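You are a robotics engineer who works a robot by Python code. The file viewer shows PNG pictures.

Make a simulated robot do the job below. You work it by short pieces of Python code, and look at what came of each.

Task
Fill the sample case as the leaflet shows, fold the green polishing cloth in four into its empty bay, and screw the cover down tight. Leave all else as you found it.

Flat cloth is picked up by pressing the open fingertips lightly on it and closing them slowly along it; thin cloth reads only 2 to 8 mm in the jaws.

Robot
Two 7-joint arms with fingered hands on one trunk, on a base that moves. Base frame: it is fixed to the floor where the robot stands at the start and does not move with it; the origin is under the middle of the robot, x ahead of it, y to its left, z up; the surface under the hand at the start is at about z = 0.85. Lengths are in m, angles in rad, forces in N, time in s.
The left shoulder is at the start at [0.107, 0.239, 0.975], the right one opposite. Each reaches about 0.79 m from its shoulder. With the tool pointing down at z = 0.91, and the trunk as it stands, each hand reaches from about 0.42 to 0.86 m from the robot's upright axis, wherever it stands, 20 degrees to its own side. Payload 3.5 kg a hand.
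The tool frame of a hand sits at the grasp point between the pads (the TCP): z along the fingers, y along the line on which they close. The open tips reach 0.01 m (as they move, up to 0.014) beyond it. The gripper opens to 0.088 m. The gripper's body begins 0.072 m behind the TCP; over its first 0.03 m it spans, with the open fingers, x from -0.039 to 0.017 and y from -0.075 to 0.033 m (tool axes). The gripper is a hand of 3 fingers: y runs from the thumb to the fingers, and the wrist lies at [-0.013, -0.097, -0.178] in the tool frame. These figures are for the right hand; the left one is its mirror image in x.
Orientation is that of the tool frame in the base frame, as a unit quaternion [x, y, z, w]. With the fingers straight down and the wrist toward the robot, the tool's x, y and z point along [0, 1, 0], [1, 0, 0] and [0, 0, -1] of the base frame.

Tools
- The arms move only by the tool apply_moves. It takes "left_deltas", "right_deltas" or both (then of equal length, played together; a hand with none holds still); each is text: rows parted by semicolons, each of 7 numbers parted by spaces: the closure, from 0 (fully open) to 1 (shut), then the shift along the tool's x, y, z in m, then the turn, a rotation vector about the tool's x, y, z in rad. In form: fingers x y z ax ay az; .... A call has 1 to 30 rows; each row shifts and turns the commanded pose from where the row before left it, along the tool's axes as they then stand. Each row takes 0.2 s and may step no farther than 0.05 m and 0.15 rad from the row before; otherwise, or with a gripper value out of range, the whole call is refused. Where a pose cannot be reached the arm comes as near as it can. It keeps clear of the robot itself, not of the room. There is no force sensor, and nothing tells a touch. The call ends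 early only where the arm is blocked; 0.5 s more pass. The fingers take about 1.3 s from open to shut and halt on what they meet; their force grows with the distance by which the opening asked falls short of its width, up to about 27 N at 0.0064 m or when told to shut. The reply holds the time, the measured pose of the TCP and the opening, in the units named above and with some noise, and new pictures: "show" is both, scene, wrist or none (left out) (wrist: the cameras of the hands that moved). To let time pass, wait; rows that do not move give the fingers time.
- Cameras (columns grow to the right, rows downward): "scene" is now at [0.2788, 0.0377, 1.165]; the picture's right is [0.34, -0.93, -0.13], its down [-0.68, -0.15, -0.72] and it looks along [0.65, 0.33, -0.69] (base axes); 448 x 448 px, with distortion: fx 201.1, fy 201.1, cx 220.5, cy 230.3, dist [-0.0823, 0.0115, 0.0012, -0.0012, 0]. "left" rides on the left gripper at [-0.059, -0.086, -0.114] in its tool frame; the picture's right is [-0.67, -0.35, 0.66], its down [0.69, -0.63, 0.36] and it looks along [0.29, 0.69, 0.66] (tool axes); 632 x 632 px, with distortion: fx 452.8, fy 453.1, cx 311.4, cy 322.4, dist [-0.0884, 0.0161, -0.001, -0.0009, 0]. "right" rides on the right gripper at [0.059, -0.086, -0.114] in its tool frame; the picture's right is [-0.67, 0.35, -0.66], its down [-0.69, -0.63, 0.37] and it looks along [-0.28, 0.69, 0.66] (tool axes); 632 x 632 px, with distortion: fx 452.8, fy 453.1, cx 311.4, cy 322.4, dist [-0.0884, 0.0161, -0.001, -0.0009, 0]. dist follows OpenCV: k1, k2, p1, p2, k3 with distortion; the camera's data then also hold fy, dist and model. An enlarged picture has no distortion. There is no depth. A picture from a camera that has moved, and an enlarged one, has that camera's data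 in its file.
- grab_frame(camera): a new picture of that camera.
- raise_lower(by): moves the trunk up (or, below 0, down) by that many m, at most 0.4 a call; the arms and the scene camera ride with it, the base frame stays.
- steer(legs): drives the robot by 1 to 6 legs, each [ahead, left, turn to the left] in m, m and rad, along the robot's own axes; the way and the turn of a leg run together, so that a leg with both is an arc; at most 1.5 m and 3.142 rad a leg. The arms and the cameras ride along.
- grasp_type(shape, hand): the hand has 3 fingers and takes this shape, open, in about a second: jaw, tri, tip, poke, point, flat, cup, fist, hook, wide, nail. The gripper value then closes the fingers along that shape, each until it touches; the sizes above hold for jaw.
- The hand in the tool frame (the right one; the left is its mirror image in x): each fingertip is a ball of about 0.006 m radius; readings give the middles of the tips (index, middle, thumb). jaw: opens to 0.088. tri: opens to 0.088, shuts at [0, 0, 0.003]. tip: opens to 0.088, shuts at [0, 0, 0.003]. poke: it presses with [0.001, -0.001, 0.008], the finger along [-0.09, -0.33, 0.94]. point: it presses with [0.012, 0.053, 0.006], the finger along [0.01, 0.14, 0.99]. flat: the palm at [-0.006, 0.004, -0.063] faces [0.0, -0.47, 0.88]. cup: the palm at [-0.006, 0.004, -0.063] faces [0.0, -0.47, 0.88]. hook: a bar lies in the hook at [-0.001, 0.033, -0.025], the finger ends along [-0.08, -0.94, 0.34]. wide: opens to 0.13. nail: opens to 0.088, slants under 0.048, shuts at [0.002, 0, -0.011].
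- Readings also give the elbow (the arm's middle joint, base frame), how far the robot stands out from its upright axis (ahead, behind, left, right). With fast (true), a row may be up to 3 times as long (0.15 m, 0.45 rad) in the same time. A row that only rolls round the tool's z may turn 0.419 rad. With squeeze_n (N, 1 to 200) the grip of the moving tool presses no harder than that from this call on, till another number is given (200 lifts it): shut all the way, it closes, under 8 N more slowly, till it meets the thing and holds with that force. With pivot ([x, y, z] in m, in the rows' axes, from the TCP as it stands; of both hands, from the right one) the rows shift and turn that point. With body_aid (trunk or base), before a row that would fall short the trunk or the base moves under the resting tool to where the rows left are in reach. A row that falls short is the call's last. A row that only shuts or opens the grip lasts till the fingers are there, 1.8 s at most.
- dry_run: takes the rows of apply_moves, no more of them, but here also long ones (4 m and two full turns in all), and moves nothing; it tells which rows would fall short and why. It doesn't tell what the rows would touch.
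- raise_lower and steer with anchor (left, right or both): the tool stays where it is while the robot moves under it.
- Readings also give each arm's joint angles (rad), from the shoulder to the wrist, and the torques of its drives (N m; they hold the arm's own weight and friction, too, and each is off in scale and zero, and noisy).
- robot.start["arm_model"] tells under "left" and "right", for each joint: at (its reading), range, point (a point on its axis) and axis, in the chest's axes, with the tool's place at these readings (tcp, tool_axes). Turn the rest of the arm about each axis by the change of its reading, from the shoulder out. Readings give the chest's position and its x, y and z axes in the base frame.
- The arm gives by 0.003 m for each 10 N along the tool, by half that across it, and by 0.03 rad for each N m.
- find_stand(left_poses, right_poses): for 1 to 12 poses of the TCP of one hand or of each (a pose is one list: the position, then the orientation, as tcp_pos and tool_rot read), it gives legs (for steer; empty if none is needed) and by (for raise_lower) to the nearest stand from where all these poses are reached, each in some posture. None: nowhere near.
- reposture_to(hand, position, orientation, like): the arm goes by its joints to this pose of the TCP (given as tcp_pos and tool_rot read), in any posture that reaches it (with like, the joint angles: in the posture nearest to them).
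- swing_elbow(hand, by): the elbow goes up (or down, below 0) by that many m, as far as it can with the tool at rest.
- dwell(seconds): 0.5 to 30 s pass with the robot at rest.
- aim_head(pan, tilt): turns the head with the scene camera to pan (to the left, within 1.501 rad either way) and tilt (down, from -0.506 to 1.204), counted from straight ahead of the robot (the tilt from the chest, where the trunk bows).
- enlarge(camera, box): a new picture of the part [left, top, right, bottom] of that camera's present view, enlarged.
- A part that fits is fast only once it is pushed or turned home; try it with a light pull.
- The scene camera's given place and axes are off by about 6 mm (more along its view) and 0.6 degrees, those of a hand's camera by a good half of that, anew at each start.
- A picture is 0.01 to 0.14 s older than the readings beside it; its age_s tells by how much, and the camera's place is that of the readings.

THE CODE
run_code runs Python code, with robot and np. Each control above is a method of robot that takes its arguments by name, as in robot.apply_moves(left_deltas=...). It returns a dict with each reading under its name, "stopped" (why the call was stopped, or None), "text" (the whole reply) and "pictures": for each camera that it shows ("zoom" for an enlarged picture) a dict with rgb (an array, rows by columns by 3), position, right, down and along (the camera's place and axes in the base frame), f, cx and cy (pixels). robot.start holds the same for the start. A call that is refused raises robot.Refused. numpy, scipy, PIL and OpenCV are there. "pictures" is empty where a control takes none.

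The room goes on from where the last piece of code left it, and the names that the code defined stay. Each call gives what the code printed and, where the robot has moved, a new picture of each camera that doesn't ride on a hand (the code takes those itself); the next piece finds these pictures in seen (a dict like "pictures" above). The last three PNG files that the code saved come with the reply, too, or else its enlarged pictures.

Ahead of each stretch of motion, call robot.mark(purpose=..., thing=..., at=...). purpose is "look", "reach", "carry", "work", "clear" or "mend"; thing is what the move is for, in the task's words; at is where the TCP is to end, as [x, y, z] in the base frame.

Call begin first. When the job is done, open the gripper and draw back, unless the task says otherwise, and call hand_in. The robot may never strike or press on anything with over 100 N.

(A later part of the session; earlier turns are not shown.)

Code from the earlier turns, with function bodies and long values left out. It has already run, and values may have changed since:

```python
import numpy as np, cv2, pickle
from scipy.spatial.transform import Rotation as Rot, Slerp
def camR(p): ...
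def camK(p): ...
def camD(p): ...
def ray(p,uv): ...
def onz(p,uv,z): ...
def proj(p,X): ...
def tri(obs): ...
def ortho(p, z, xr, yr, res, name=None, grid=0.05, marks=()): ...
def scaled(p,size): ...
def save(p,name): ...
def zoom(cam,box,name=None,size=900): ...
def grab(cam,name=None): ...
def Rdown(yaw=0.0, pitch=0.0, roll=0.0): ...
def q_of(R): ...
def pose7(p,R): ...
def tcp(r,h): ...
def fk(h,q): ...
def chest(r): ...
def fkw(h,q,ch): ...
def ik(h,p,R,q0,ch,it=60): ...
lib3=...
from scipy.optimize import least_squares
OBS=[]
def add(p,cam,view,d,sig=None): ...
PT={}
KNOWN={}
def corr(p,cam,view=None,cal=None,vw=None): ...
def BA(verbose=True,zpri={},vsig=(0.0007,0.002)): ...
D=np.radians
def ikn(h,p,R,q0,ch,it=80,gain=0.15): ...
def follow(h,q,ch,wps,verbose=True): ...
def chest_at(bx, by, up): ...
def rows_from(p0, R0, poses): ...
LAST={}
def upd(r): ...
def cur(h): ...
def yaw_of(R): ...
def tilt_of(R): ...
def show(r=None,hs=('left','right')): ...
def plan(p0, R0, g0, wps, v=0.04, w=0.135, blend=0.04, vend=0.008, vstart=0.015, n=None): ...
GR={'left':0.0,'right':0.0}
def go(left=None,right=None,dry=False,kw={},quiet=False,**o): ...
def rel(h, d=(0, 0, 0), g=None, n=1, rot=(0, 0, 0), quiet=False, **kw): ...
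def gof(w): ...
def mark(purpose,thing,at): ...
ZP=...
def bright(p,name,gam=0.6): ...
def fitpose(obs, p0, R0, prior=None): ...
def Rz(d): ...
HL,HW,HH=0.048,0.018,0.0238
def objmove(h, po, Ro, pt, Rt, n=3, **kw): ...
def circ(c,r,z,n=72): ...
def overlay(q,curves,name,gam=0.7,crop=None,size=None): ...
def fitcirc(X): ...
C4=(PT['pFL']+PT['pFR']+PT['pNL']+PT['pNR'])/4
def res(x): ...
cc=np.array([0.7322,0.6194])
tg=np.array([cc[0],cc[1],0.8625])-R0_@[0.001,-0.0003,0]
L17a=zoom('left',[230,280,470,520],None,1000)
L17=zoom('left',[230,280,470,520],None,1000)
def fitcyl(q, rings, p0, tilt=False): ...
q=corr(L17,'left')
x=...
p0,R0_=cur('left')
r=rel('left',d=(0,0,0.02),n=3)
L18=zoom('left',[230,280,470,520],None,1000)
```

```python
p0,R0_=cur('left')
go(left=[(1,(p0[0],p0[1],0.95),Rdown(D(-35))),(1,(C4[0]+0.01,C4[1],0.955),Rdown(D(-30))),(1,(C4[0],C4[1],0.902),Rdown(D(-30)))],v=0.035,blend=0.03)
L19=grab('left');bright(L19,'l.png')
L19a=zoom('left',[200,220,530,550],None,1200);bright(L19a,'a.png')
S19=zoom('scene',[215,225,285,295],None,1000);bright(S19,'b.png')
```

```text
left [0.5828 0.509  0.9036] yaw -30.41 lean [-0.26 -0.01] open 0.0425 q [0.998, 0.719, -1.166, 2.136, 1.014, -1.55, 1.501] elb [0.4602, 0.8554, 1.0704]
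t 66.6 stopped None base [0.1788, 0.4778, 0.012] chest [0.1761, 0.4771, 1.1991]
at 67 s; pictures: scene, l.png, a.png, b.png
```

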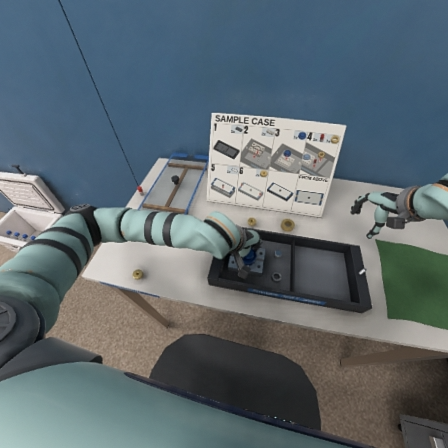

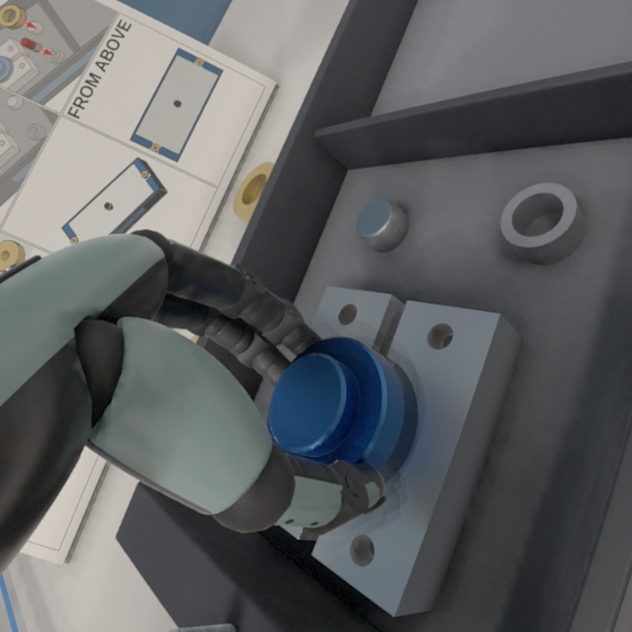

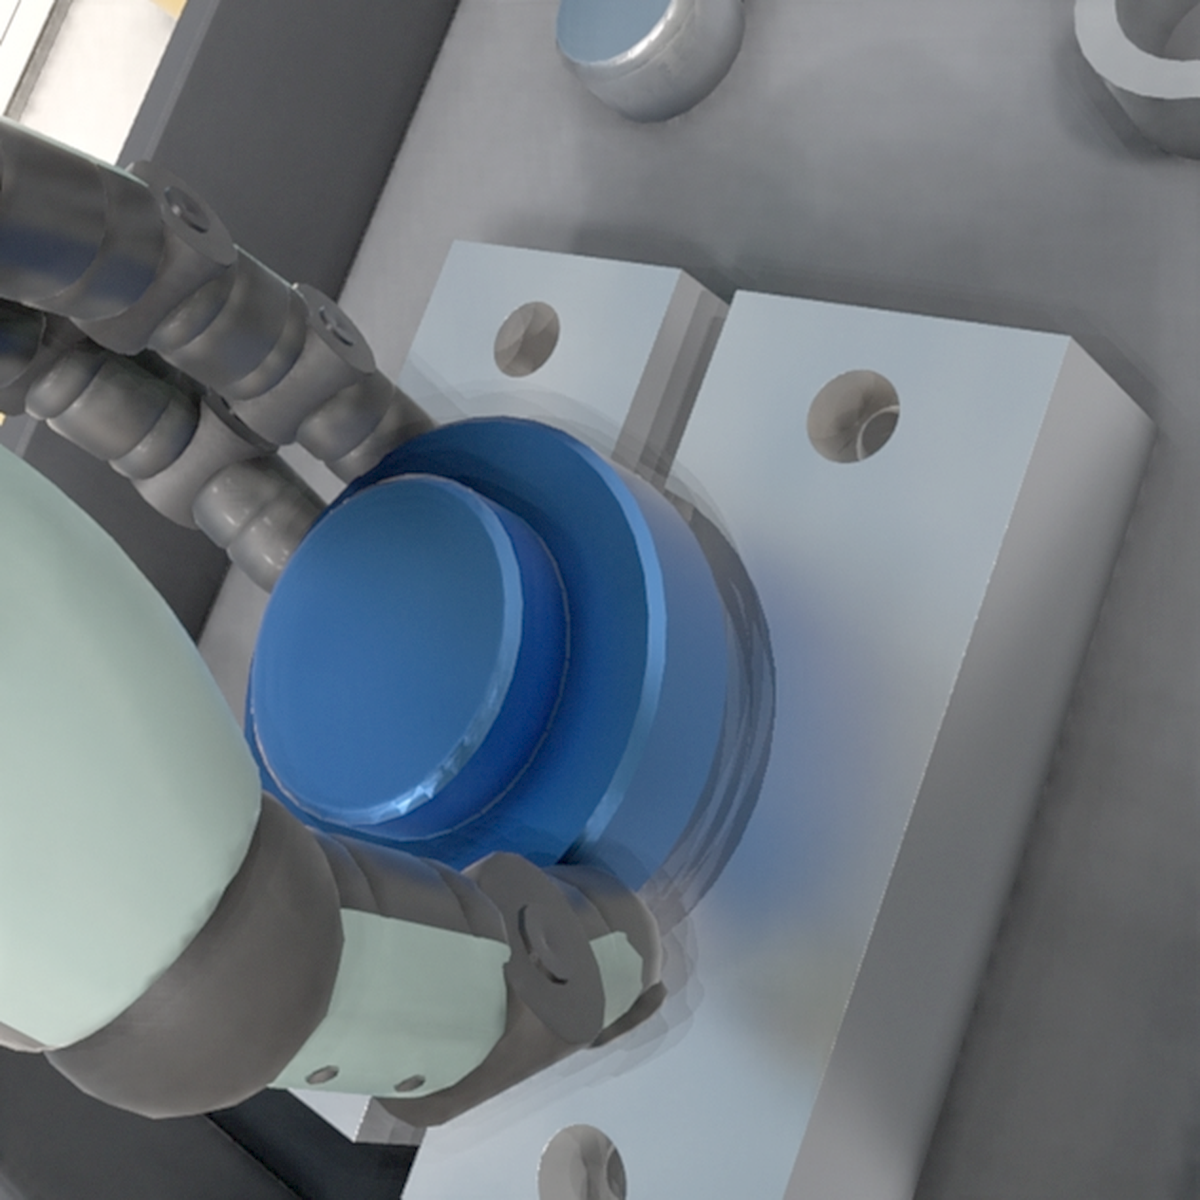

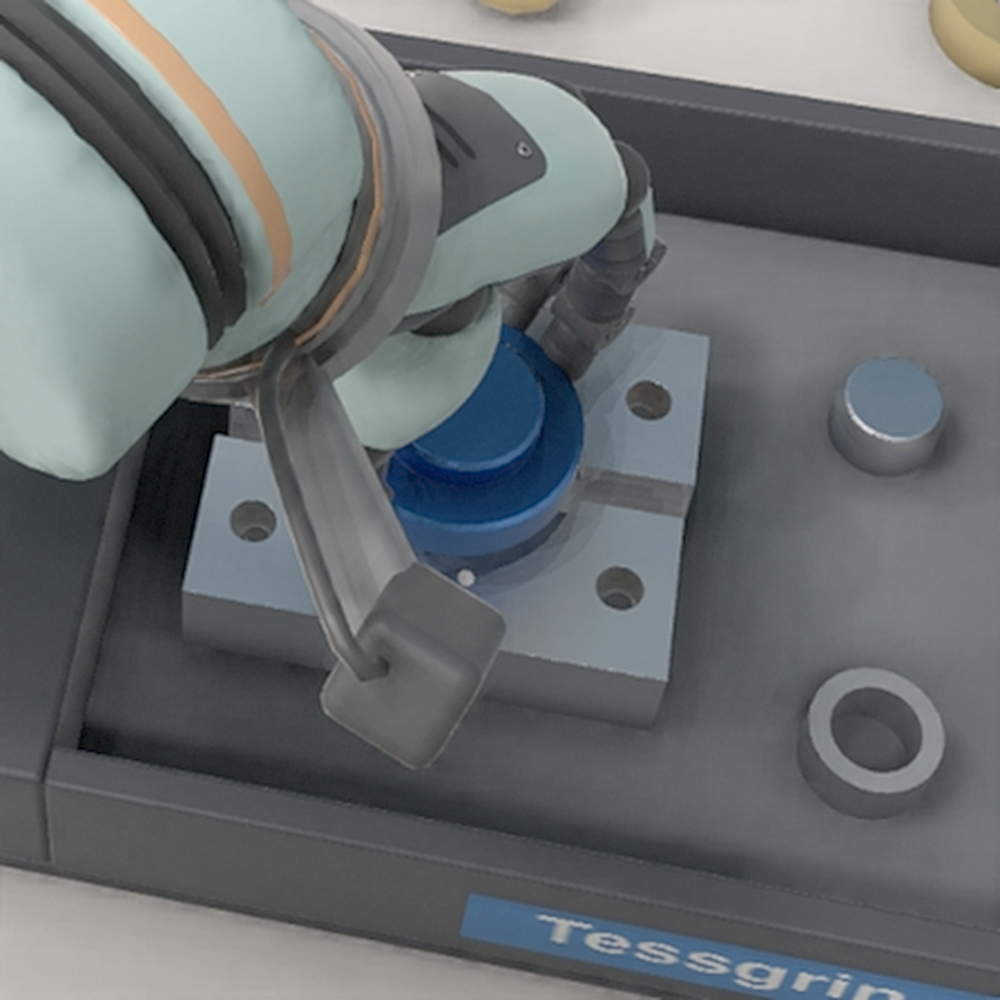

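```python
q=corr(L19a,'left');qf=corr(L19,'left')
pr=np.array([.01,.01,.01,.001,.001,.01])
# both jaws as one rigid pair: pocket centre at the origin
g_=0.004
pp,Rp=fitpose([(q,(-g_,-HL,0),(737,290)),(q,(-g_-2*HW,-HL,0),(1069,335)),(q,(-g_-2*HW,-HL,-HH),(1155,424)),(q,(-g_-HW,-0.037,0),(853,416)),(q,(g_,-HL,0),(680,268)),(q,(g_+2*HW,-HL,0),(455,241)),(q,(g_+HW,-0.037,0),(527,339)),(q,(g_,HL,0),(355,1141)),(q,(-g_-HW,0.037,0),(582,1176))],(C4[0],C4[1],0.8835),Rz(3),prior=pr)
print(pp,Rot.from_matrix(Rp).as_euler('xyz',degrees=True))
rings=[(0.016,0.019,[(251,700),(268,600),(330,510),(420,475),(490,505),(522,590),(510,690),(460,785),(380,825),(290,795)]),(0.016,0.012,[(550,550),(569,620),(560,700),(510,790),(430,838)]),(0.025,0.011,[(400,448),(500,417),(590,455),(650,540),(666,640),(650,740),(600,840)]),(0.025,0.001,[(700,550),(728,650),(715,750),(680,835)])]
x=fitcyl(q,rings,(0.583,0.509,0.894),tilt=True);x2=fitcyl(q,rings,(0.583,0.509,0.894))
print(pp-x[:3],pp-x2)
print(fitcirc(onz(q,np.array([(690,492),(740,555),(768,630),(775,700),(762,790),(725,870),(690,915)]),pp[2])))
```

```text
fit residuals [ 2.4 -4.6  1.2 -1.6  4.8  0.1  0.1 -4.4 -0.4  8.8 -0.8  3.1 -1.7  5.9 -4.5  0.9 -1.5 -5.4]
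[0.5843 0.5089 0.8822] [-0.2016 -0.0955  2.4361]
cyl fit [ 0.5822  0.5095  0.892  -0.0191 -0.0191] rms mm 0.22
cyl fit [0.5815 0.5092 0.8923] rms mm 0.28
[ 0.0022 -0.0006 -0.0098] [ 0.0028 -0.0003 -0.0102]
(array([0.5858, 0.5102]), np.float64(0.027821117773410668), np.float64(0.00011756374466549894))
at 67 s; pictures: none, as the robot has not moved
```

```python
rel('left',d=(0.0022,-0.0006,-0.008),n=2)
L20a=zoom('left',[200,220,530,550],None,1200);bright(L20a,'a.png')
```

```text
left [0.5849 0.5088 0.8941] yaw -30.41 lean [-0.31  0.08] open 0.0425 q [0.984, 0.709, -1.175, 2.11, 0.988, -1.524, 1.482] elb [0.4596, 0.8538, 1.0674]
t 67.3 stopped None base [0.1788, 0.4778, 0.012] chest [0.1762, 0.4771, 1.199]
at 67 s; pictures: scene, a.png
```

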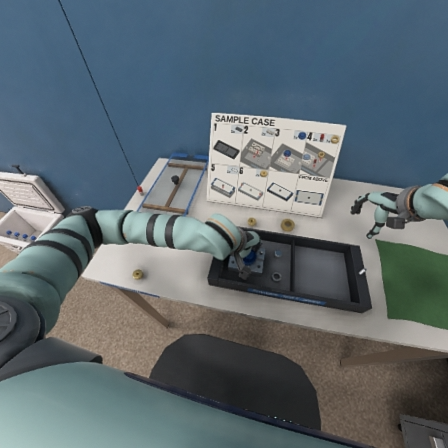

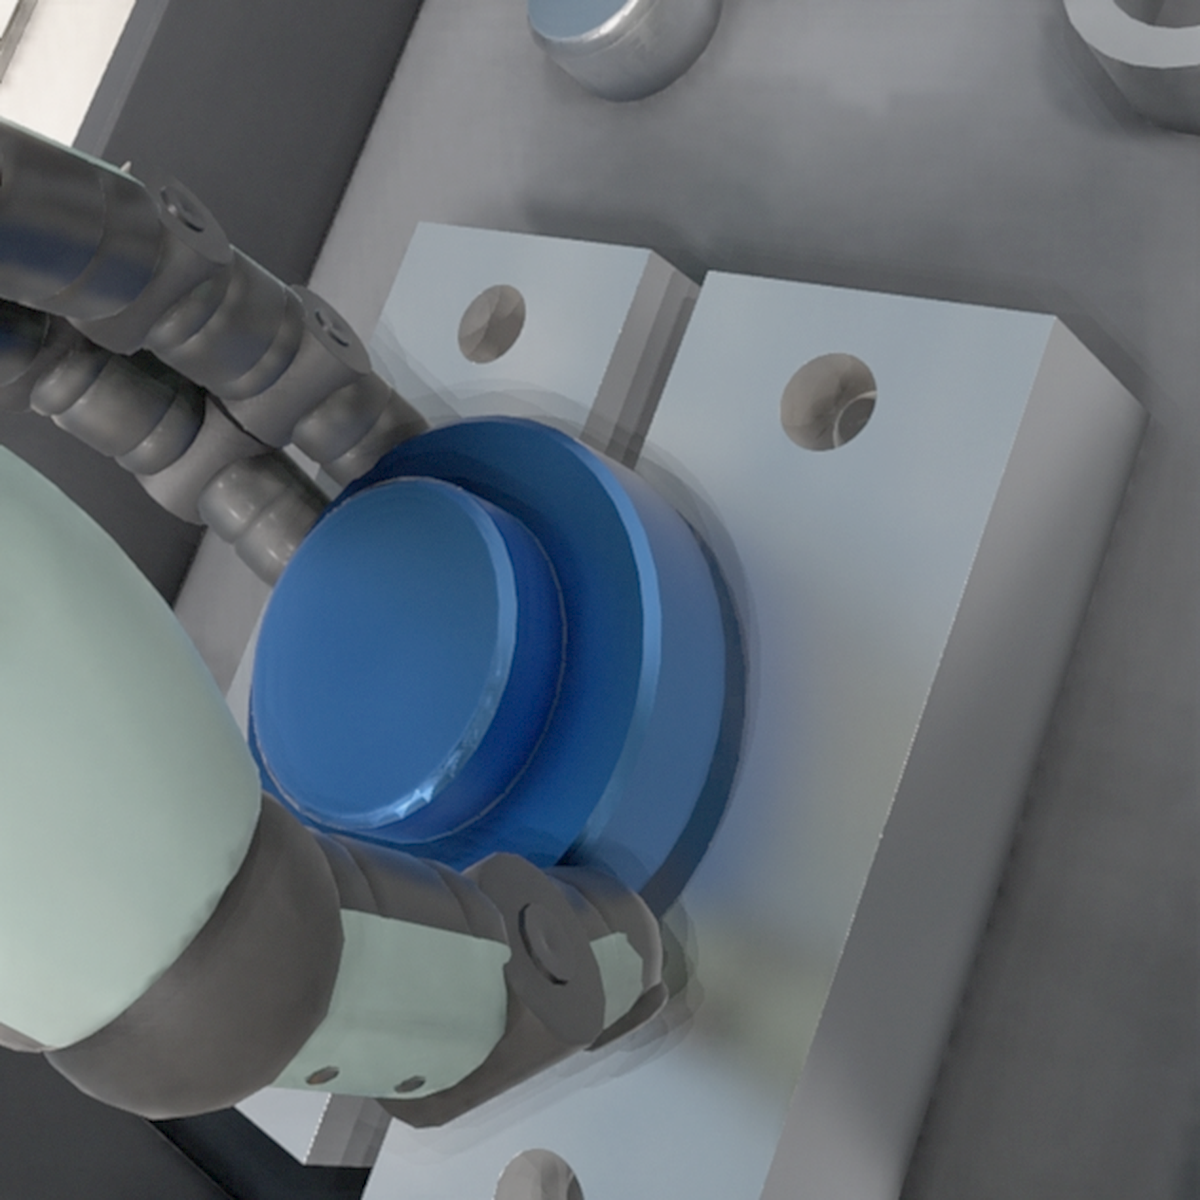

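```python
q=corr(L20a,'left')
pp,Rp=fitpose([(q,(-g_,-HL,0),(708,270)),(q,(-g_-2*HW,-HL,0),(1055,315)),(q,(-g_-2*HW,-HL,-HH),(1147,410)),(q,(-g_-HW,-0.037,0),(829,402)),(q,(g_,-HL,0),(650,249)),(q,(g_+2*HW,-HL,0),(418,222)),(q,(g_+HW,-0.037,0),(492,324)),(q,(g_,HL,0),(305,1164))],(C4[0],C4[1],0.8835),Rz(3),prior=pr)
print(pp,Rot.from_matrix(Rp).as_euler('xyz',degrees=True))
rings=[(0.016,0.019,[(251,703),(268,603),(330,513),(420,477),(488,508),(517,590),(506,690),(456,785),(380,828),(290,797)]),(0.016,0.012,[(547,550),(566,620),(557,700),(507,790),(430,841)]),(0.025,0.011,[(400,446),(500,417),(586,455),(645,540),(660,640),(645,740),(595,840)]),(0.025,0.001,[(698,550),(724,650),(712,750),(678,835)])]
x=fitcyl(q,rings,(0.583,0.509,0.885),tilt=True)
print(pp-x[:3])
```

```text
fit residuals [ 3.1 -4.5 -0.2 -1.6  3.1  0.4 -1.4 -5.3 -0.4  7.9  1.4  2.8 -1.4  4.8 -3.9 -2.3]
[0.5854 0.5095 0.881 ] [-0.1631 -0.1203  2.2472]
cyl fit [ 0.5856  0.5089  0.8822 -0.0037 -0.003 ] rms mm 0.19
[-0.0003  0.0006 -0.0011]
at 67 s; pictures: none, as the robot has not moved
```

```python
rel('left',d=(-0.0002,0.0004,-0.0035),n=2);print(LAST['left_joint torques'])
mark('clear','blue plug',cur('left')[0])
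rel('left',g=0.36)
L21a=zoom('left',[200,220,530,550],None,1200);bright(L21a,'a.png')
```

```text
left [0.5856 0.5087 0.892 ] yaw -30.41 lean [ 0.21 -0.14] open 0.043 q [0.977, 0.707, -1.176, 2.108, 0.97, -1.517, 1.478] elb [0.4589, 0.852, 1.065]
t 68.0 stopped None base [0.1788, 0.4778, 0.012] chest [0.1752, 0.4766, 1.1986]
[7.87, 2.06, 2.68, 1.58, 0.27, 0.06, -0.06]
left [0.5857 0.5088 0.8927] yaw -30.41 lean [ 0.27 -0.24] open 0.0621 q [0.976, 0.707, -1.176, 2.108, 0.969, -1.515, 1.478] elb [0.4589, 0.852, 1.065]
t 69.5 stopped None base [0.1788, 0.4778, 0.012] chest [0.1748, 0.4766, 1.1985]
at 70 s; pictures: scene, a.png
```

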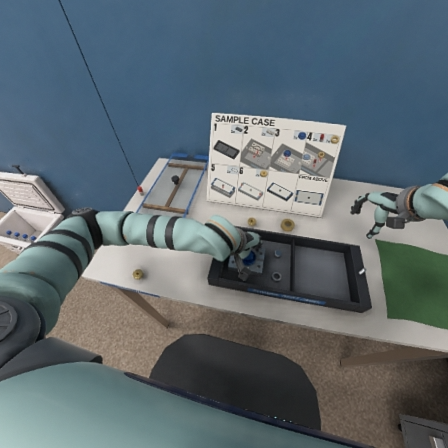

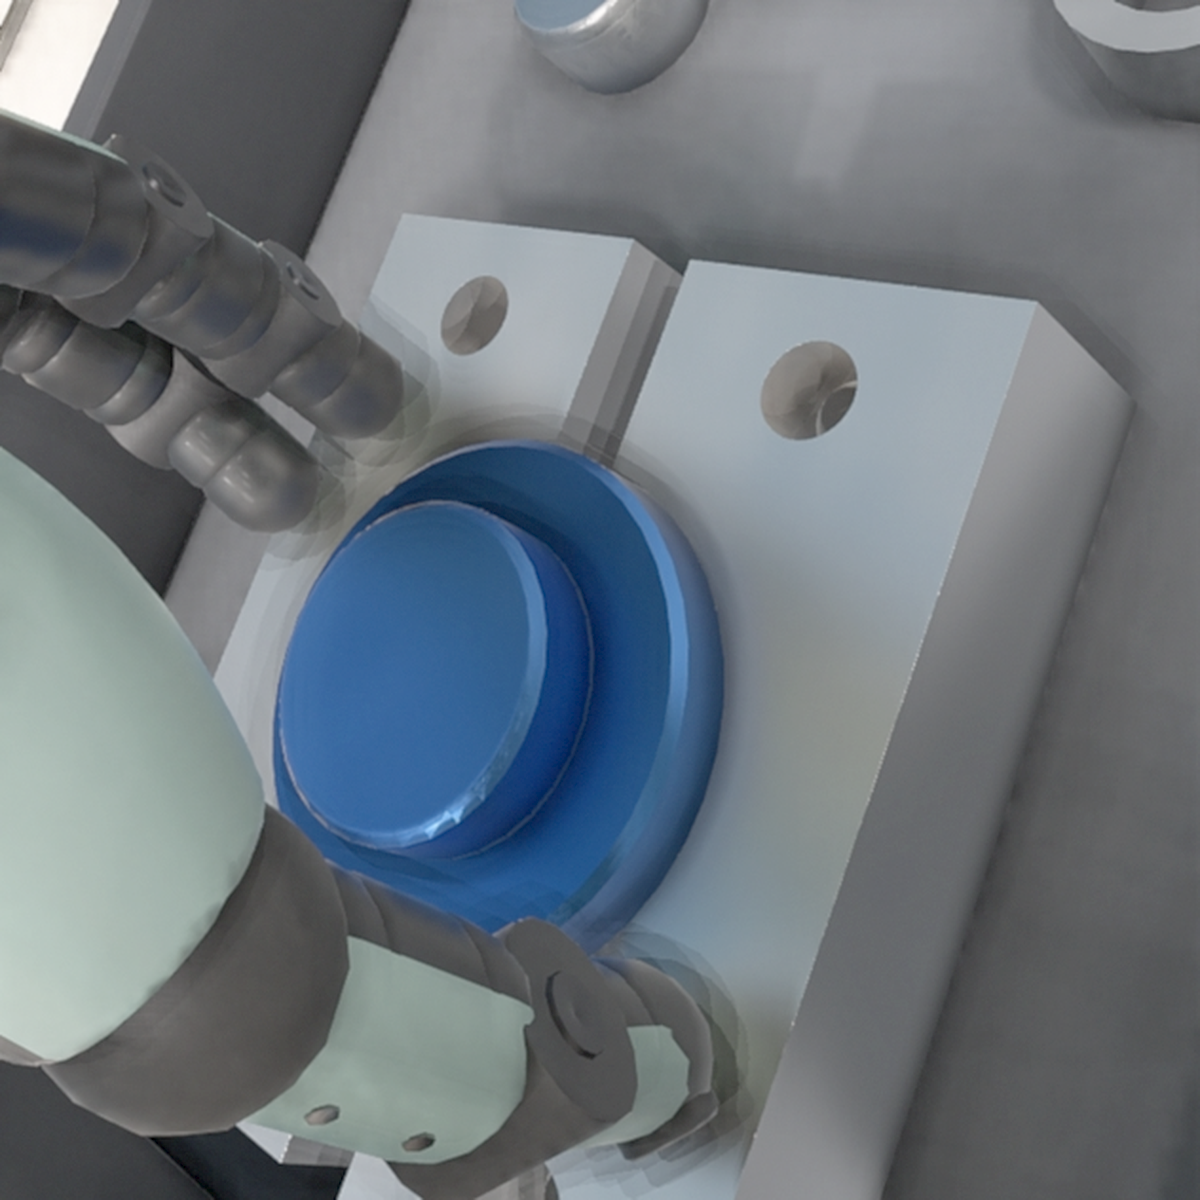

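```python
q=corr(L21a,'left')
pp,Rp=fitpose([(q,(-g_,-HL,0),(690,259)),(q,(-g_-2*HW,-HL,0),(1037,300)),(q,(-g_-2*HW,-HL,-HH),(1133,397)),(q,(-g_-HW,-0.037,0),(810,390)),(q,(g_,-HL,0),(633,239)),(q,(g_+2*HW,-HL,0),(404,213)),(q,(g_+HW,-0.037,0),(475,315)),(q,(g_,HL,0),(280,1162))],(C4[0],C4[1],0.8835),Rz(3),prior=pr)
rings=[(0.016,0.019,[(280,720),(298,620),(355,535),(440,501),(510,530),(545,610),(535,710),(485,805),(410,848),(320,818)]),(0.016,0.012,[(575,575),(594,650),(585,725),(535,812),(455,859)]),(0.025,0.011,[(420,472),(520,441),(612,480),(670,565),(689,660),(672,765),(625,862)])]
x=fitcyl(q,rings,(0.583,0.509,0.878),tilt=True)
print(pp-x[:3])
c=PT['red'];rg=PT['ring']
p0,R0_=cur('left')
WLm=[(0.45,(p0[0],p0[1],0.965),Rdown(D(-28))),(0.6,(c[0]-0.02,c[1]-0.03,0.965),Rdown(D(0))),(0.6,(c[0],c[1],0.915),Rdown(D(5)))]
WRm=[(0.3,(rg[0]-0.01,rg[1]-0.02,0.97),Rdown(D(25))),(0.3,(rg[0],rg[1],0.90),Rdown(D(25)))]
go(left=WLm,right=WRm,dry=True)
print(PT['lf0'],PT['lf1'],PT['lf2'])
```

```text
fit residuals [ 3.5 -5.1 -0.4 -1.9  3.5  2.4 -1.3 -5.7 -0.6  7.   0.1  3.6 -1.3  4.8 -3.5 -2.8]
cyl fit [ 0.5846  0.5092  0.8762 -0.0143 -0.0017] rms mm 0.19
[ 0.0005 -0.0004  0.0059]
18 rows
every row is in reach
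left fingertips at the last pose, as now bent (base frame): [[0.813, 0.967, 0.91], [0.811, 0.981, 0.91], [0.738, 0.965, 0.91]]
right fingertips at the last pose, as now bent (base frame): [[0.783, 0.424, 0.898], [0.789, 0.411, 0.898], [0.718, 0.388, 0.898]]
[0.8015 0.6946 0.8636] [0.808  0.5947 0.8626] [0.8105 0.4944 0.8652]
at 70 s; pictures: scene
```

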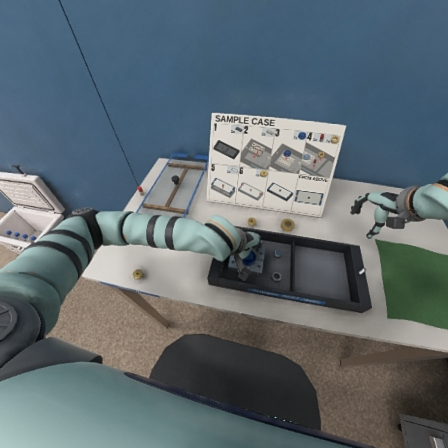

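```python
mark('reach','red pin and brass ring',(c[0],c[1],0.884))
go(left=WLm,right=WRm)
L22=grab('left');R22=grab('right')
L22a=zoom('left',[250,300,470,520],None,1000);R22a=zoom('right',[130,320,370,560],None,1000)
overlay(corr(L22a,'left'),[circ(c,0.008,c[2]),circ(c,0.008,0.853)],'a.png')
overlay(corr(R22a,'right'),[circ(rg,0.022,rg[2]),circ(rg,0.012,rg[2]),circ(rg,0.022,0.852)],'b.png')
bright(R22,'c.png')
```

```text
left [0.7779 0.9687 0.913 ] yaw 5.11 lean [-0.5  0.3] open 0.0343 q [0.892, 1.178, -0.843, 1.115, 1.527, -0.923, 0.461] elb [0.3948, 0.9592, 1.1431]
right [0.7508 0.4043 0.9024] yaw 25.16 lean [-0.12 -0.19] open 0.0621 q [1.62, 0.749, -1.836, 1.546, -2.327, 0.693, -2.173] elb [0.5247, 0.1493, 1.2286]
t 74.4 stopped None base [0.1788, 0.4778, 0.012] chest [0.1767, 0.479, 1.1997]
at 74 s; pictures: scene, a.png, b.png, c.png
```

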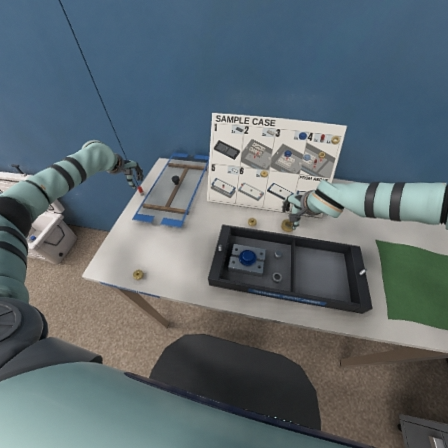

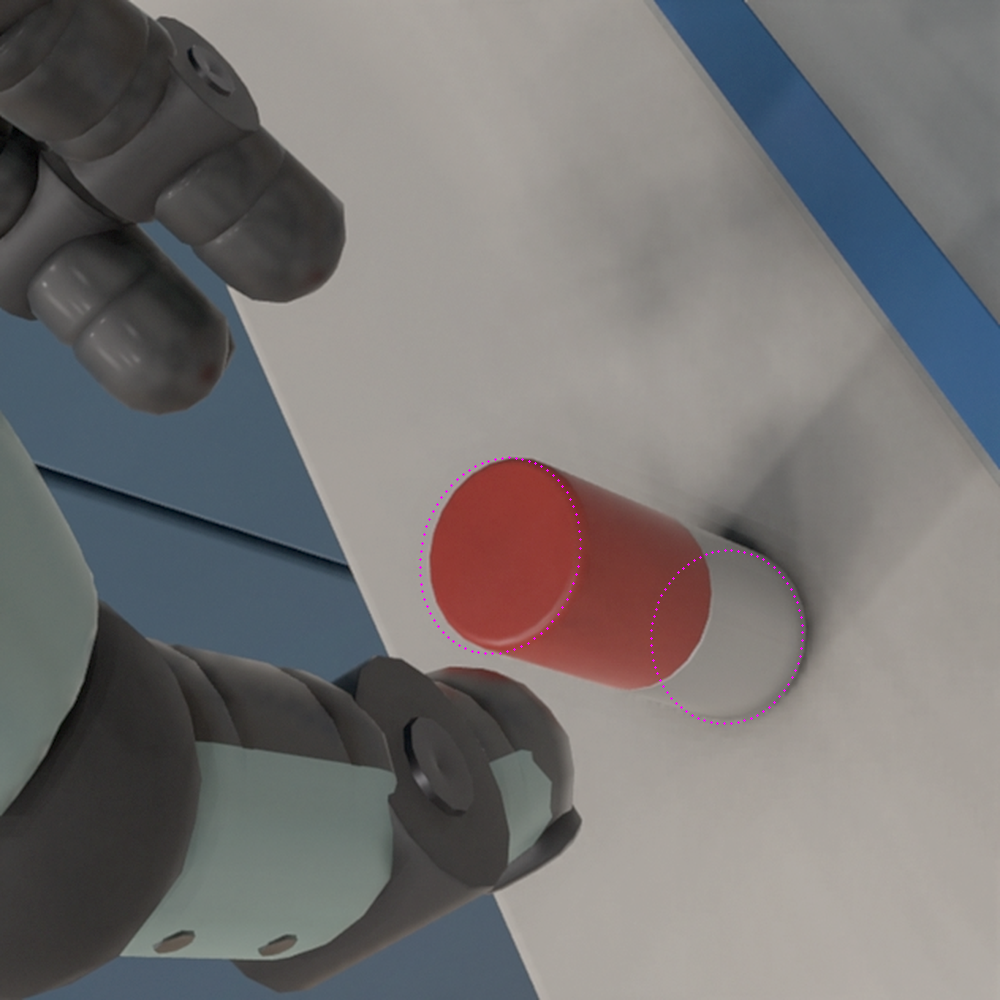

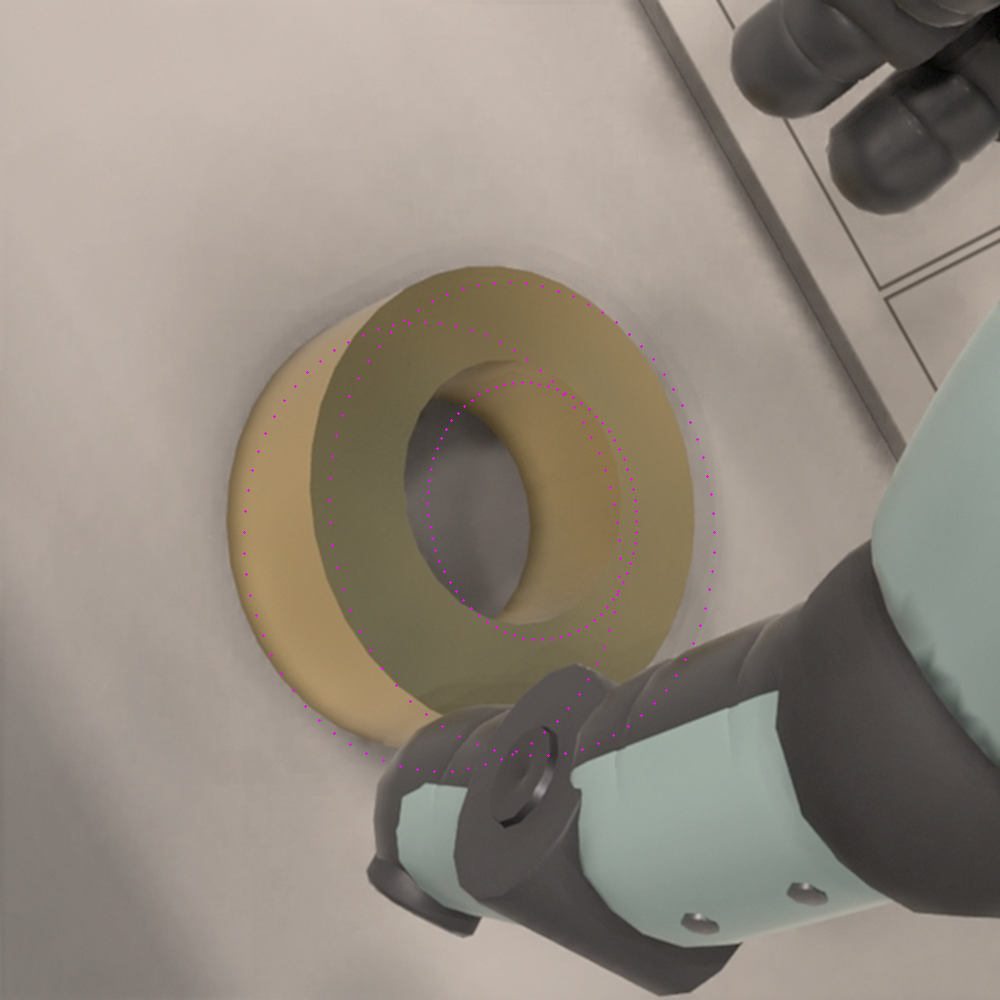

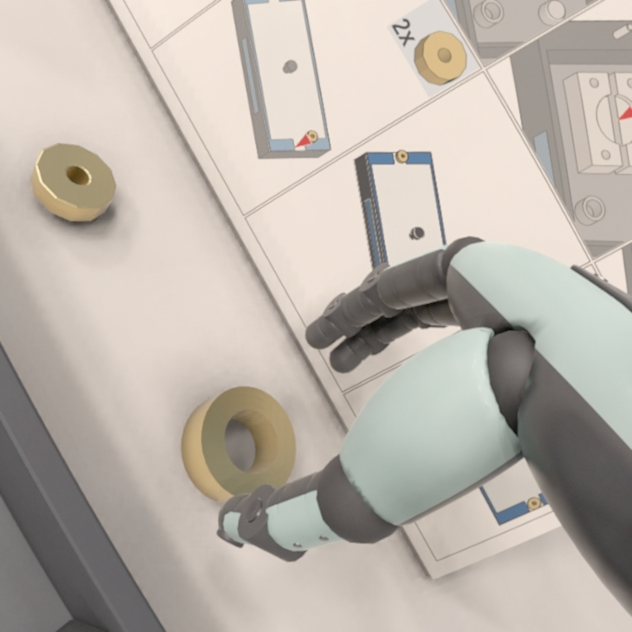

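```python
lib3b=lib3[lib3.index('def BA'):].replace("out.append((x[nc:nc+nv].reshape(-1,6)/np.repeat(vsig,3)).ravel())","out.append((x[nc:nc+nv].reshape(-1,6)/np.repeat(vsig,3)*np.array([30. if v[0]=='T' else 1. for v in views])[:,None]).ravel())")
exec(lib3b)
def addtips(p,h,tag,d):
    pt,Rt=cur(h)
    for i,uv in d.items():
        n='tip%s%d'%(tag,i);KNOWN[n]=(pt+Rt@np.array(LAST[h+'_fingertips'][i]),0.0008);add(p,h,'T'+tag,{n:uv},4)
add(R22a,'right','R22',dict(ring=(510,493)),3)
add(R22,'right','R22',dict(nut2=(78,175.5),lf1=(152,48),lf2=(245,215.5)),0.8)
add(L22a,'left','L22',dict(red=(505,552)),3)
print(LAST['left_fingertips'],LAST['right_fingertips'])
for h,p in(('left',L22a),('right',R22a)):
    pt,Rt=cur(h);print(h,proj(corr(p,h),pt+np.array(LAST[h+'_fingertips'])@Rt.T))
addtips(L22a,'left','L22',{0:(286,243),1:(168,353)})
addtips(R22a,'right','R22',{0:(785,65),1:(887,157)})
BA(zpri=ZP,vsig=(0.001,0.002))
print(PT['red'],PT['ring'],PT['peg'],PT['sock'])
for h,p,n in(('left',L22a,'red'),('right',R22a,'ring')):
    pt,Rt=cur(h);X=onz(corr(p,h),{'red':(505,552),'ring':(510,493)}[n],PT[n][2]);print(n,X,Rt.T@(X-pt))
```

```text
[[-0.0053, 0.0239, 0.0025], [0.0087, 0.0242, 0.0036], [-0.0004, -0.0244, 0.0032]] [[0.0046, 0.0367, 0.0023], [-0.0085, 0.036, 0.003], [0.0004, -0.037, 0.0031]]
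left [[267.8763 233.0629]
 [165.3914 344.1127]
 [474.3762 769.8136]]
right [[827.5416  78.6747]
 [908.5291 175.4573]
 [516.9377 823.5545]]
scene [ 0.0023 -0.0026 -0.0025  0.0044 -0.0088 -0.0052]
left [ 0.0011 -0.001   0.002   0.0016  0.0024  0.0006]
right [ 0.0024 -0.0014  0.001   0.0008 -0.0043 -0.0013]
L0 [-0.0005  0.0004 -0.0012 -0.002  -0.004   0.    ]
L1 [ 0.      0.0002  0.      0.0014 -0.0006  0.0009]
L11 [ 0.0006 -0.0023 -0.0008 -0.0072 -0.0035 -0.0004]
L12 [-0.0008  0.0011  0.0002  0.0058  0.0039 -0.0006]
L22 [-0.0003  0.0002 -0.     -0.0002 -0.0002  0.0001]
L3 [-0.     -0.0006  0.0011  0.0002  0.0027  0.0005]
L6 [ 0.0002 -0.0001  0.0003  0.002   0.0011  0.0008]
L7 [ 0.0009  0.0002 -0.     -0.0006  0.0006 -0.0013]
L9 [ 0.0003  0.0003  0.0003 -0.0004  0.0002 -0.    ]
R0 [-0.     -0.0009 -0.0005  0.0011 -0.0005  0.0006]
R1 [-0.0011 -0.0006  0.0001  0.0004 -0.0009  0.0001]
R22 [ 0.0004  0.0004  0.0005 -0.0007  0.0001 -0.001 ]
S1 [-0.     -0.0002  0.0006  0.0003 -0.0003 -0.0007]
S2 [ 0.0002  0.     -0.0004  0.0001 -0.0003 -0.0003]
S9 [-0.0001  0.     -0.0002 -0.0001  0.0001  0.0007]
TL22 [-0. -0.  0.  0. -0. -0.]
TR22 [ 0.  0. -0. -0.  0.  0.]
  res L0 bF [-2.9  1.1]
  res L11 peg [-2.5  4.3]
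  res L11 jNL [-4.7  2. ]
  res L11 jNR [ 262.9 -192.7]
  res L12 jNR [-3.9  6.4]
  res L12 peg [ 0.3 -2.1]
  res S9 jNR [-3.7 -1.2]
[0.7771 0.9677 0.8912] [0.7521 0.3999 0.8697] [0.6274 0.4218 0.874 ] [0.5509 0.418  0.8749]
red [0.7771 0.9672 0.8912] [-0.0016 -0.0007  0.0218]
ring [0.7515 0.4007 0.8697] [-0.0035 -0.0008  0.0327]
at 74 s; pictures: none, as the robot has not moved
```

```python
OBS[:]=[o for o in OBS if not(o[2]=='L11' and o[3]=='jNR')]
BA(zpri=ZP,vsig=(0.001,0.002))
print(PT['red'],PT['ring'],PT['peg'],PT['sock'],PT['bNRb'],PT['divF'])
qL=corr(L22a,'left');qR=corr(R22a,'right')
xr=fitcyl(qR,[(0.022,0.016,[(311,480),(340,360),(410,285),(495,266),(600,310),(670,400),(694,520),(680,610),(345,615),(400,690)]),(0.012,0.016,[(404,480),(430,398),(510,361),(585,400),(620,510),(595,595),(520,626),(440,585)]),(0.022,0,[(227,510),(255,405),(310,340),(250,620),(310,705),(380,745)]),(0.012,0,[(490,425),(525,480),(528,560),(505,607)])],(0.752,0.4,0.852))
xl=fitcyl(qL,[(0.0078,0.037,[(430,560),(455,490),(515,458),(565,480),(580,540),(560,610),(500,648),(450,625)]),(0.0078,0.001,[(770,565),(800,600),(804,650),(785,695),(730,722)])],(0.777,0.968,0.852))
def both(dl,dr,gl=None,gr=None,n=3,**kw):
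    a={}
    for h,d,g in(('left',dl,gl),('right',dr,gr)):
        p,R=cur(h);g=GR[h] if g is None else g
        a[h+'_deltas']=rows_from(p,R,[(GR[h]+(g-GR[h])*(i+1)/n,p+np.array(d)*(i+1)/n,R) for i in range(n)]);GR[h]=g
    r=upd(robot.apply_moves(**a,**kw));show(r);return r
pl,Rl=cur('left');pr_,Rr=cur('right')
tl=np.array([xl[0],xl[1],xl[2]+0.0315])-Rl@[0.0015,0,0]
tr=np.array([xr[0],xr[1],xr[2]+0.0135])-Rr@[-0.001,0,0]
print(tl,tr)
both(tl-pl,tr-pr_,0.62,0.33,n=4)
L23a=zoom('left',[250,300,470,520],None,1000);R23a=zoom('right',[150,280,390,520],None,1000)
bright(L23a,'a.png');bright(R23a,'b.png')
```

```text
scene [ 0.0026 -0.0028 -0.0026  0.0041 -0.009  -0.0051]
left [ 0.001  -0.0009  0.002   0.002   0.0029  0.0007]
right [ 0.0025 -0.0014  0.001   0.0008 -0.0045 -0.0014]
L0 [-0.0005  0.0004 -0.0013 -0.0022 -0.0042  0.    ]
L1 [-0.0001  0.0002  0.      0.001  -0.0008  0.0009]
L11 [-0.0004  0.     -0.      0.001  -0.0002 -0.0002]
L12 [ 0.     -0.0004 -0.0003  0.0003  0.0011 -0.0006]
L22 [-0.0003  0.0002 -0.     -0.0002 -0.0002  0.0001]
L3 [ 0.     -0.0007  0.0011  0.0001  0.0025  0.0003]
L6 [ 0.0003 -0.0002  0.0003  0.0015  0.001   0.0009]
L7 [ 0.0009  0.0001 -0.0001 -0.001   0.0004 -0.0012]
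L9 [ 0.0003  0.0003  0.0003 -0.0004  0.0002 -0.    ]
R0 [-0.     -0.0009 -0.0005  0.0011 -0.0005  0.0006]
R1 [-0.0011 -0.0006  0.0001  0.0004 -0.0009  0.0001]
R22 [ 0.0004  0.0005  0.0005 -0.0007  0.0001 -0.001 ]
S1 [-0.     -0.0002  0.0007  0.0003 -0.0002 -0.0005]
S2 [ 0.0002  0.0001 -0.0003  0.0001 -0.0003 -0.0002]
S9 [-0.     -0.     -0.0004 -0.0002 -0.      0.0005]
TL22 [-0. -0.  0.  0. -0. -0.]
TR22 [ 0.  0. -0. -0.  0.  0.]
  res L0 bF [-3.   1.2]
[0.7771 0.9676 0.8913] [0.7521 0.3999 0.8696] [0.6274 0.4217 0.874 ] [0.5509 0.4179 0.8749] [0.4785 0.885  0.853 ] [0.6757 0.3847 0.8614]
cyl fit [0.753  0.4004 0.8531] rms mm 0.35
cyl fit [0.7765 0.9667 0.8553] rms mm 0.23
[0.7766 0.9652 0.8868] [0.7526 0.4013 0.8666]
left [0.7768 0.9635 0.8887] yaw 5.11 lean [-0.5  0.3] open 0.0324 q [0.862, 1.143, -0.85, 1.094, 1.485, -0.871, 0.456] elb [0.3935, 0.9529, 1.1306]
right [0.7537 0.4007 0.8653] yaw 25.16 lean [-0.12 -0.19] open 0.0607 q [1.541, 0.7, -1.838, 1.461, -2.377, 0.646, -2.15] elb [0.5241, 0.1528, 1.2022]
t 75.7 stopped None base [0.1788, 0.4778, 0.012] chest [0.1769, 0.4792, 1.1997]
at 76 s; pictures: scene, a.png, b.png
```

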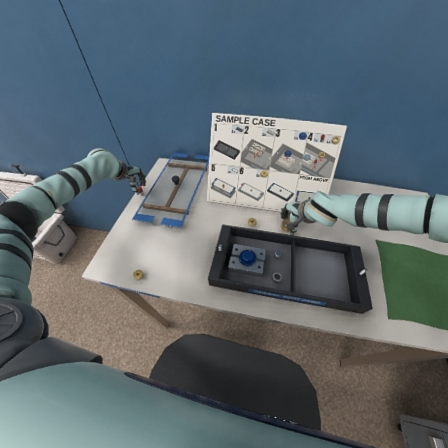

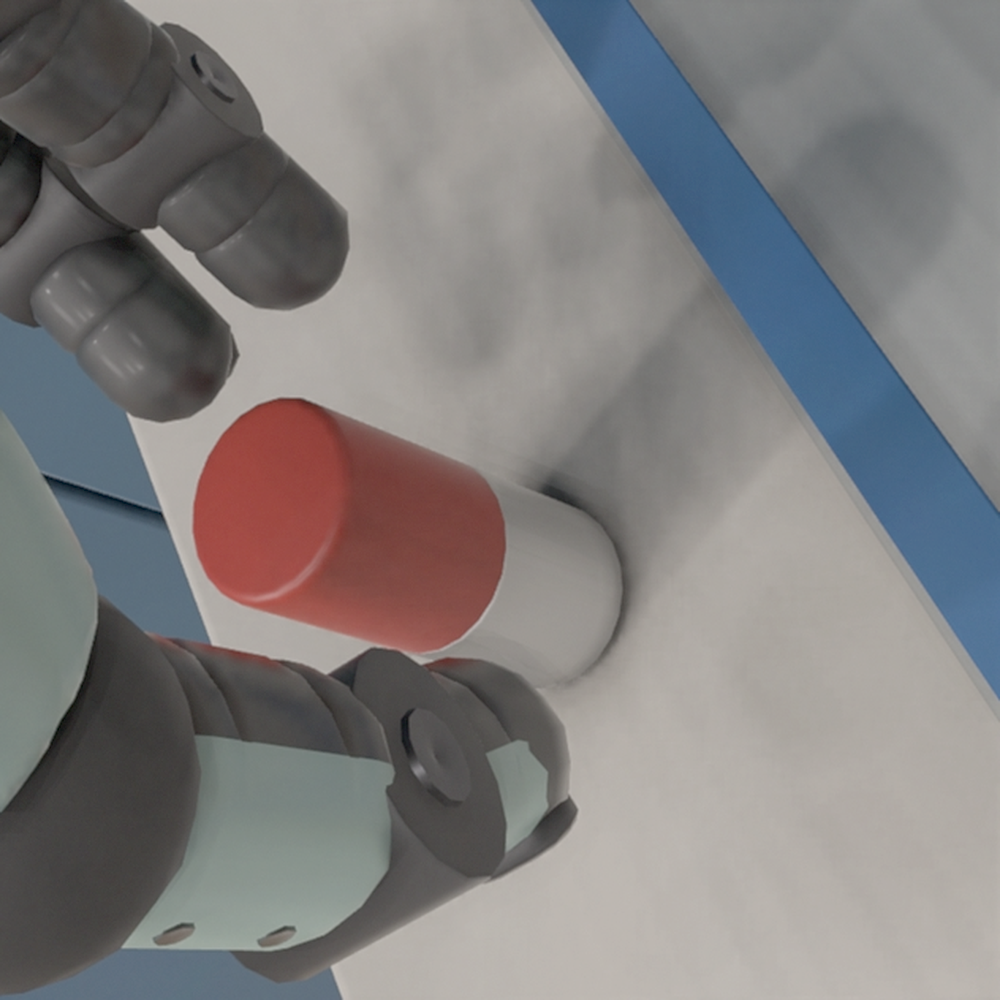

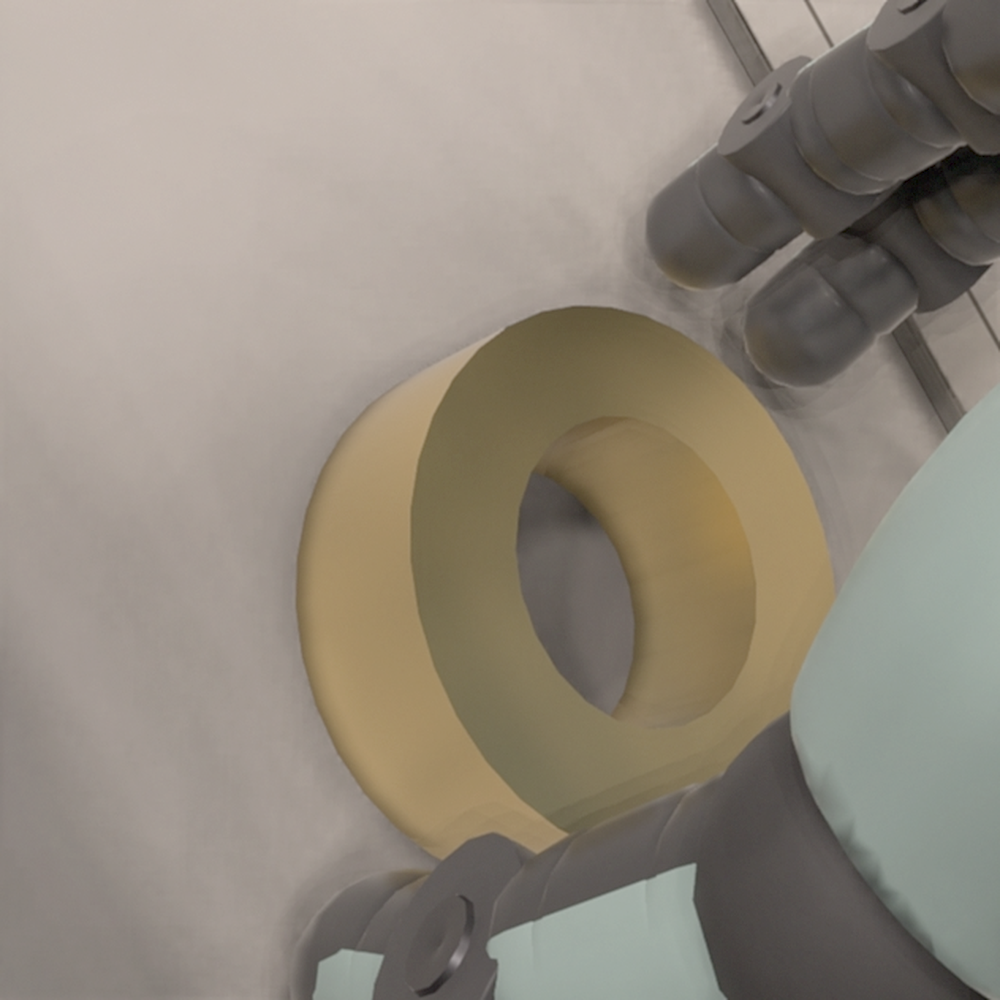

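```python
qL=corr(L23a,'left');qR=corr(R23a,'right')
xr=fitcyl(qR,[(0.022,0.016,[(411,530),(435,410),(505,328),(585,306),(700,350),(790,455),(833,580),(445,690),(520,800)]),(0.012,0.016,[(517,545),(540,455),(615,417),(705,460),(756,590),(735,680),(665,727),(560,660)]),(0.022,0,[(296,590),(325,470),(380,398),(320,720),(380,810)]),(0.012,0,[(590,510),(625,570),(635,640),(620,705)])],(0.752,0.4,0.852))
xl=fitcyl(qL,[(0.0078,0.037,[(193,515),(220,440),(290,398),(335,418),(352,480),(330,560),(265,606),(215,580)]),(0.0078,0.001,[(580,505),(612,540),(623,590),(605,650),(560,684)])],(0.777,0.968,0.852))
pl,Rl=cur('left');pr_,Rr=cur('right')
print('pin bottom in tool',Rl.T@(xl-pl),'ring bottom in tool',Rr.T@(xr-pr_))
```

```text
cyl fit [0.7538 0.3986 0.8544] rms mm 0.33
cyl fit [0.7773 0.9666 0.8532] rms mm 0.14
pin bottom in tool [0.0028 0.0011 0.0355] ring bottom in tool [-0.0019 -0.0008  0.0109]
at 76 s; pictures: none, as the robot has not moved
```

```python
both(Rl@[0.0012,0.0008,0.0035],(0,0,0),0.66,0.4,n=1)
r=both((0,0,0),(0,0,0),1,1,n=1,squeeze_n=6);print(r['left_fingertips'],r['right_fingertips'])
L24a=zoom('left',[250,300,470,520],None,1000);R24a=zoom('right',[150,280,390,520],None,1000)
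bright(L24a,'a.png');bright(R24a,'b.png')
```

```text
left [0.7765 0.9658 0.8834] yaw 5.11 lean [-0.49  0.14] open 0.0291 q [0.86, 1.133, -0.85, 1.075, 1.489, -0.864, 0.436] elb [0.3958, 0.9551, 1.1272]
right [0.7536 0.4007 0.8654] yaw 25.16 lean [-0.12 -0.19] open 0.0496 q [1.541, 0.7, -1.838, 1.463, -2.377, 0.646, -2.15] elb [0.5241, 0.1528, 1.2022]
t 76.3 stopped None base [0.1788, 0.4778, 0.012] chest [0.1768, 0.4792, 1.1997]
left [0.7765 0.9657 0.8833] yaw 5.11 lean [-0.49  0.14] open 0.0109 q [0.86, 1.133, -0.85, 1.075, 1.489, -0.864, 0.438] elb [0.3958, 0.9551, 1.1272]
right [0.7538 0.4007 0.8656] yaw 25.16 lean [ 0.04 -0.16] open 0.0376 q [1.541, 0.7, -1.836, 1.463, -2.381, 0.646, -2.149] elb [0.5241, 0.1528, 1.2022]
t 77.7 stopped None base [0.1788, 0.4778, 0.012] chest [0.1768, 0.4792, 1.1997]
[[-0.0048, 0.0086, 0.0028], [0.0099, 0.01, 0.0031], [-0.0003, -0.0128, 0.0017]] [[0.0047, 0.0243, 0.0027], [-0.0097, 0.0236, 0.0025], [0.0, -0.0258, 0.0023]]
at 78 s; pictures: scene, a.png, b.png
```

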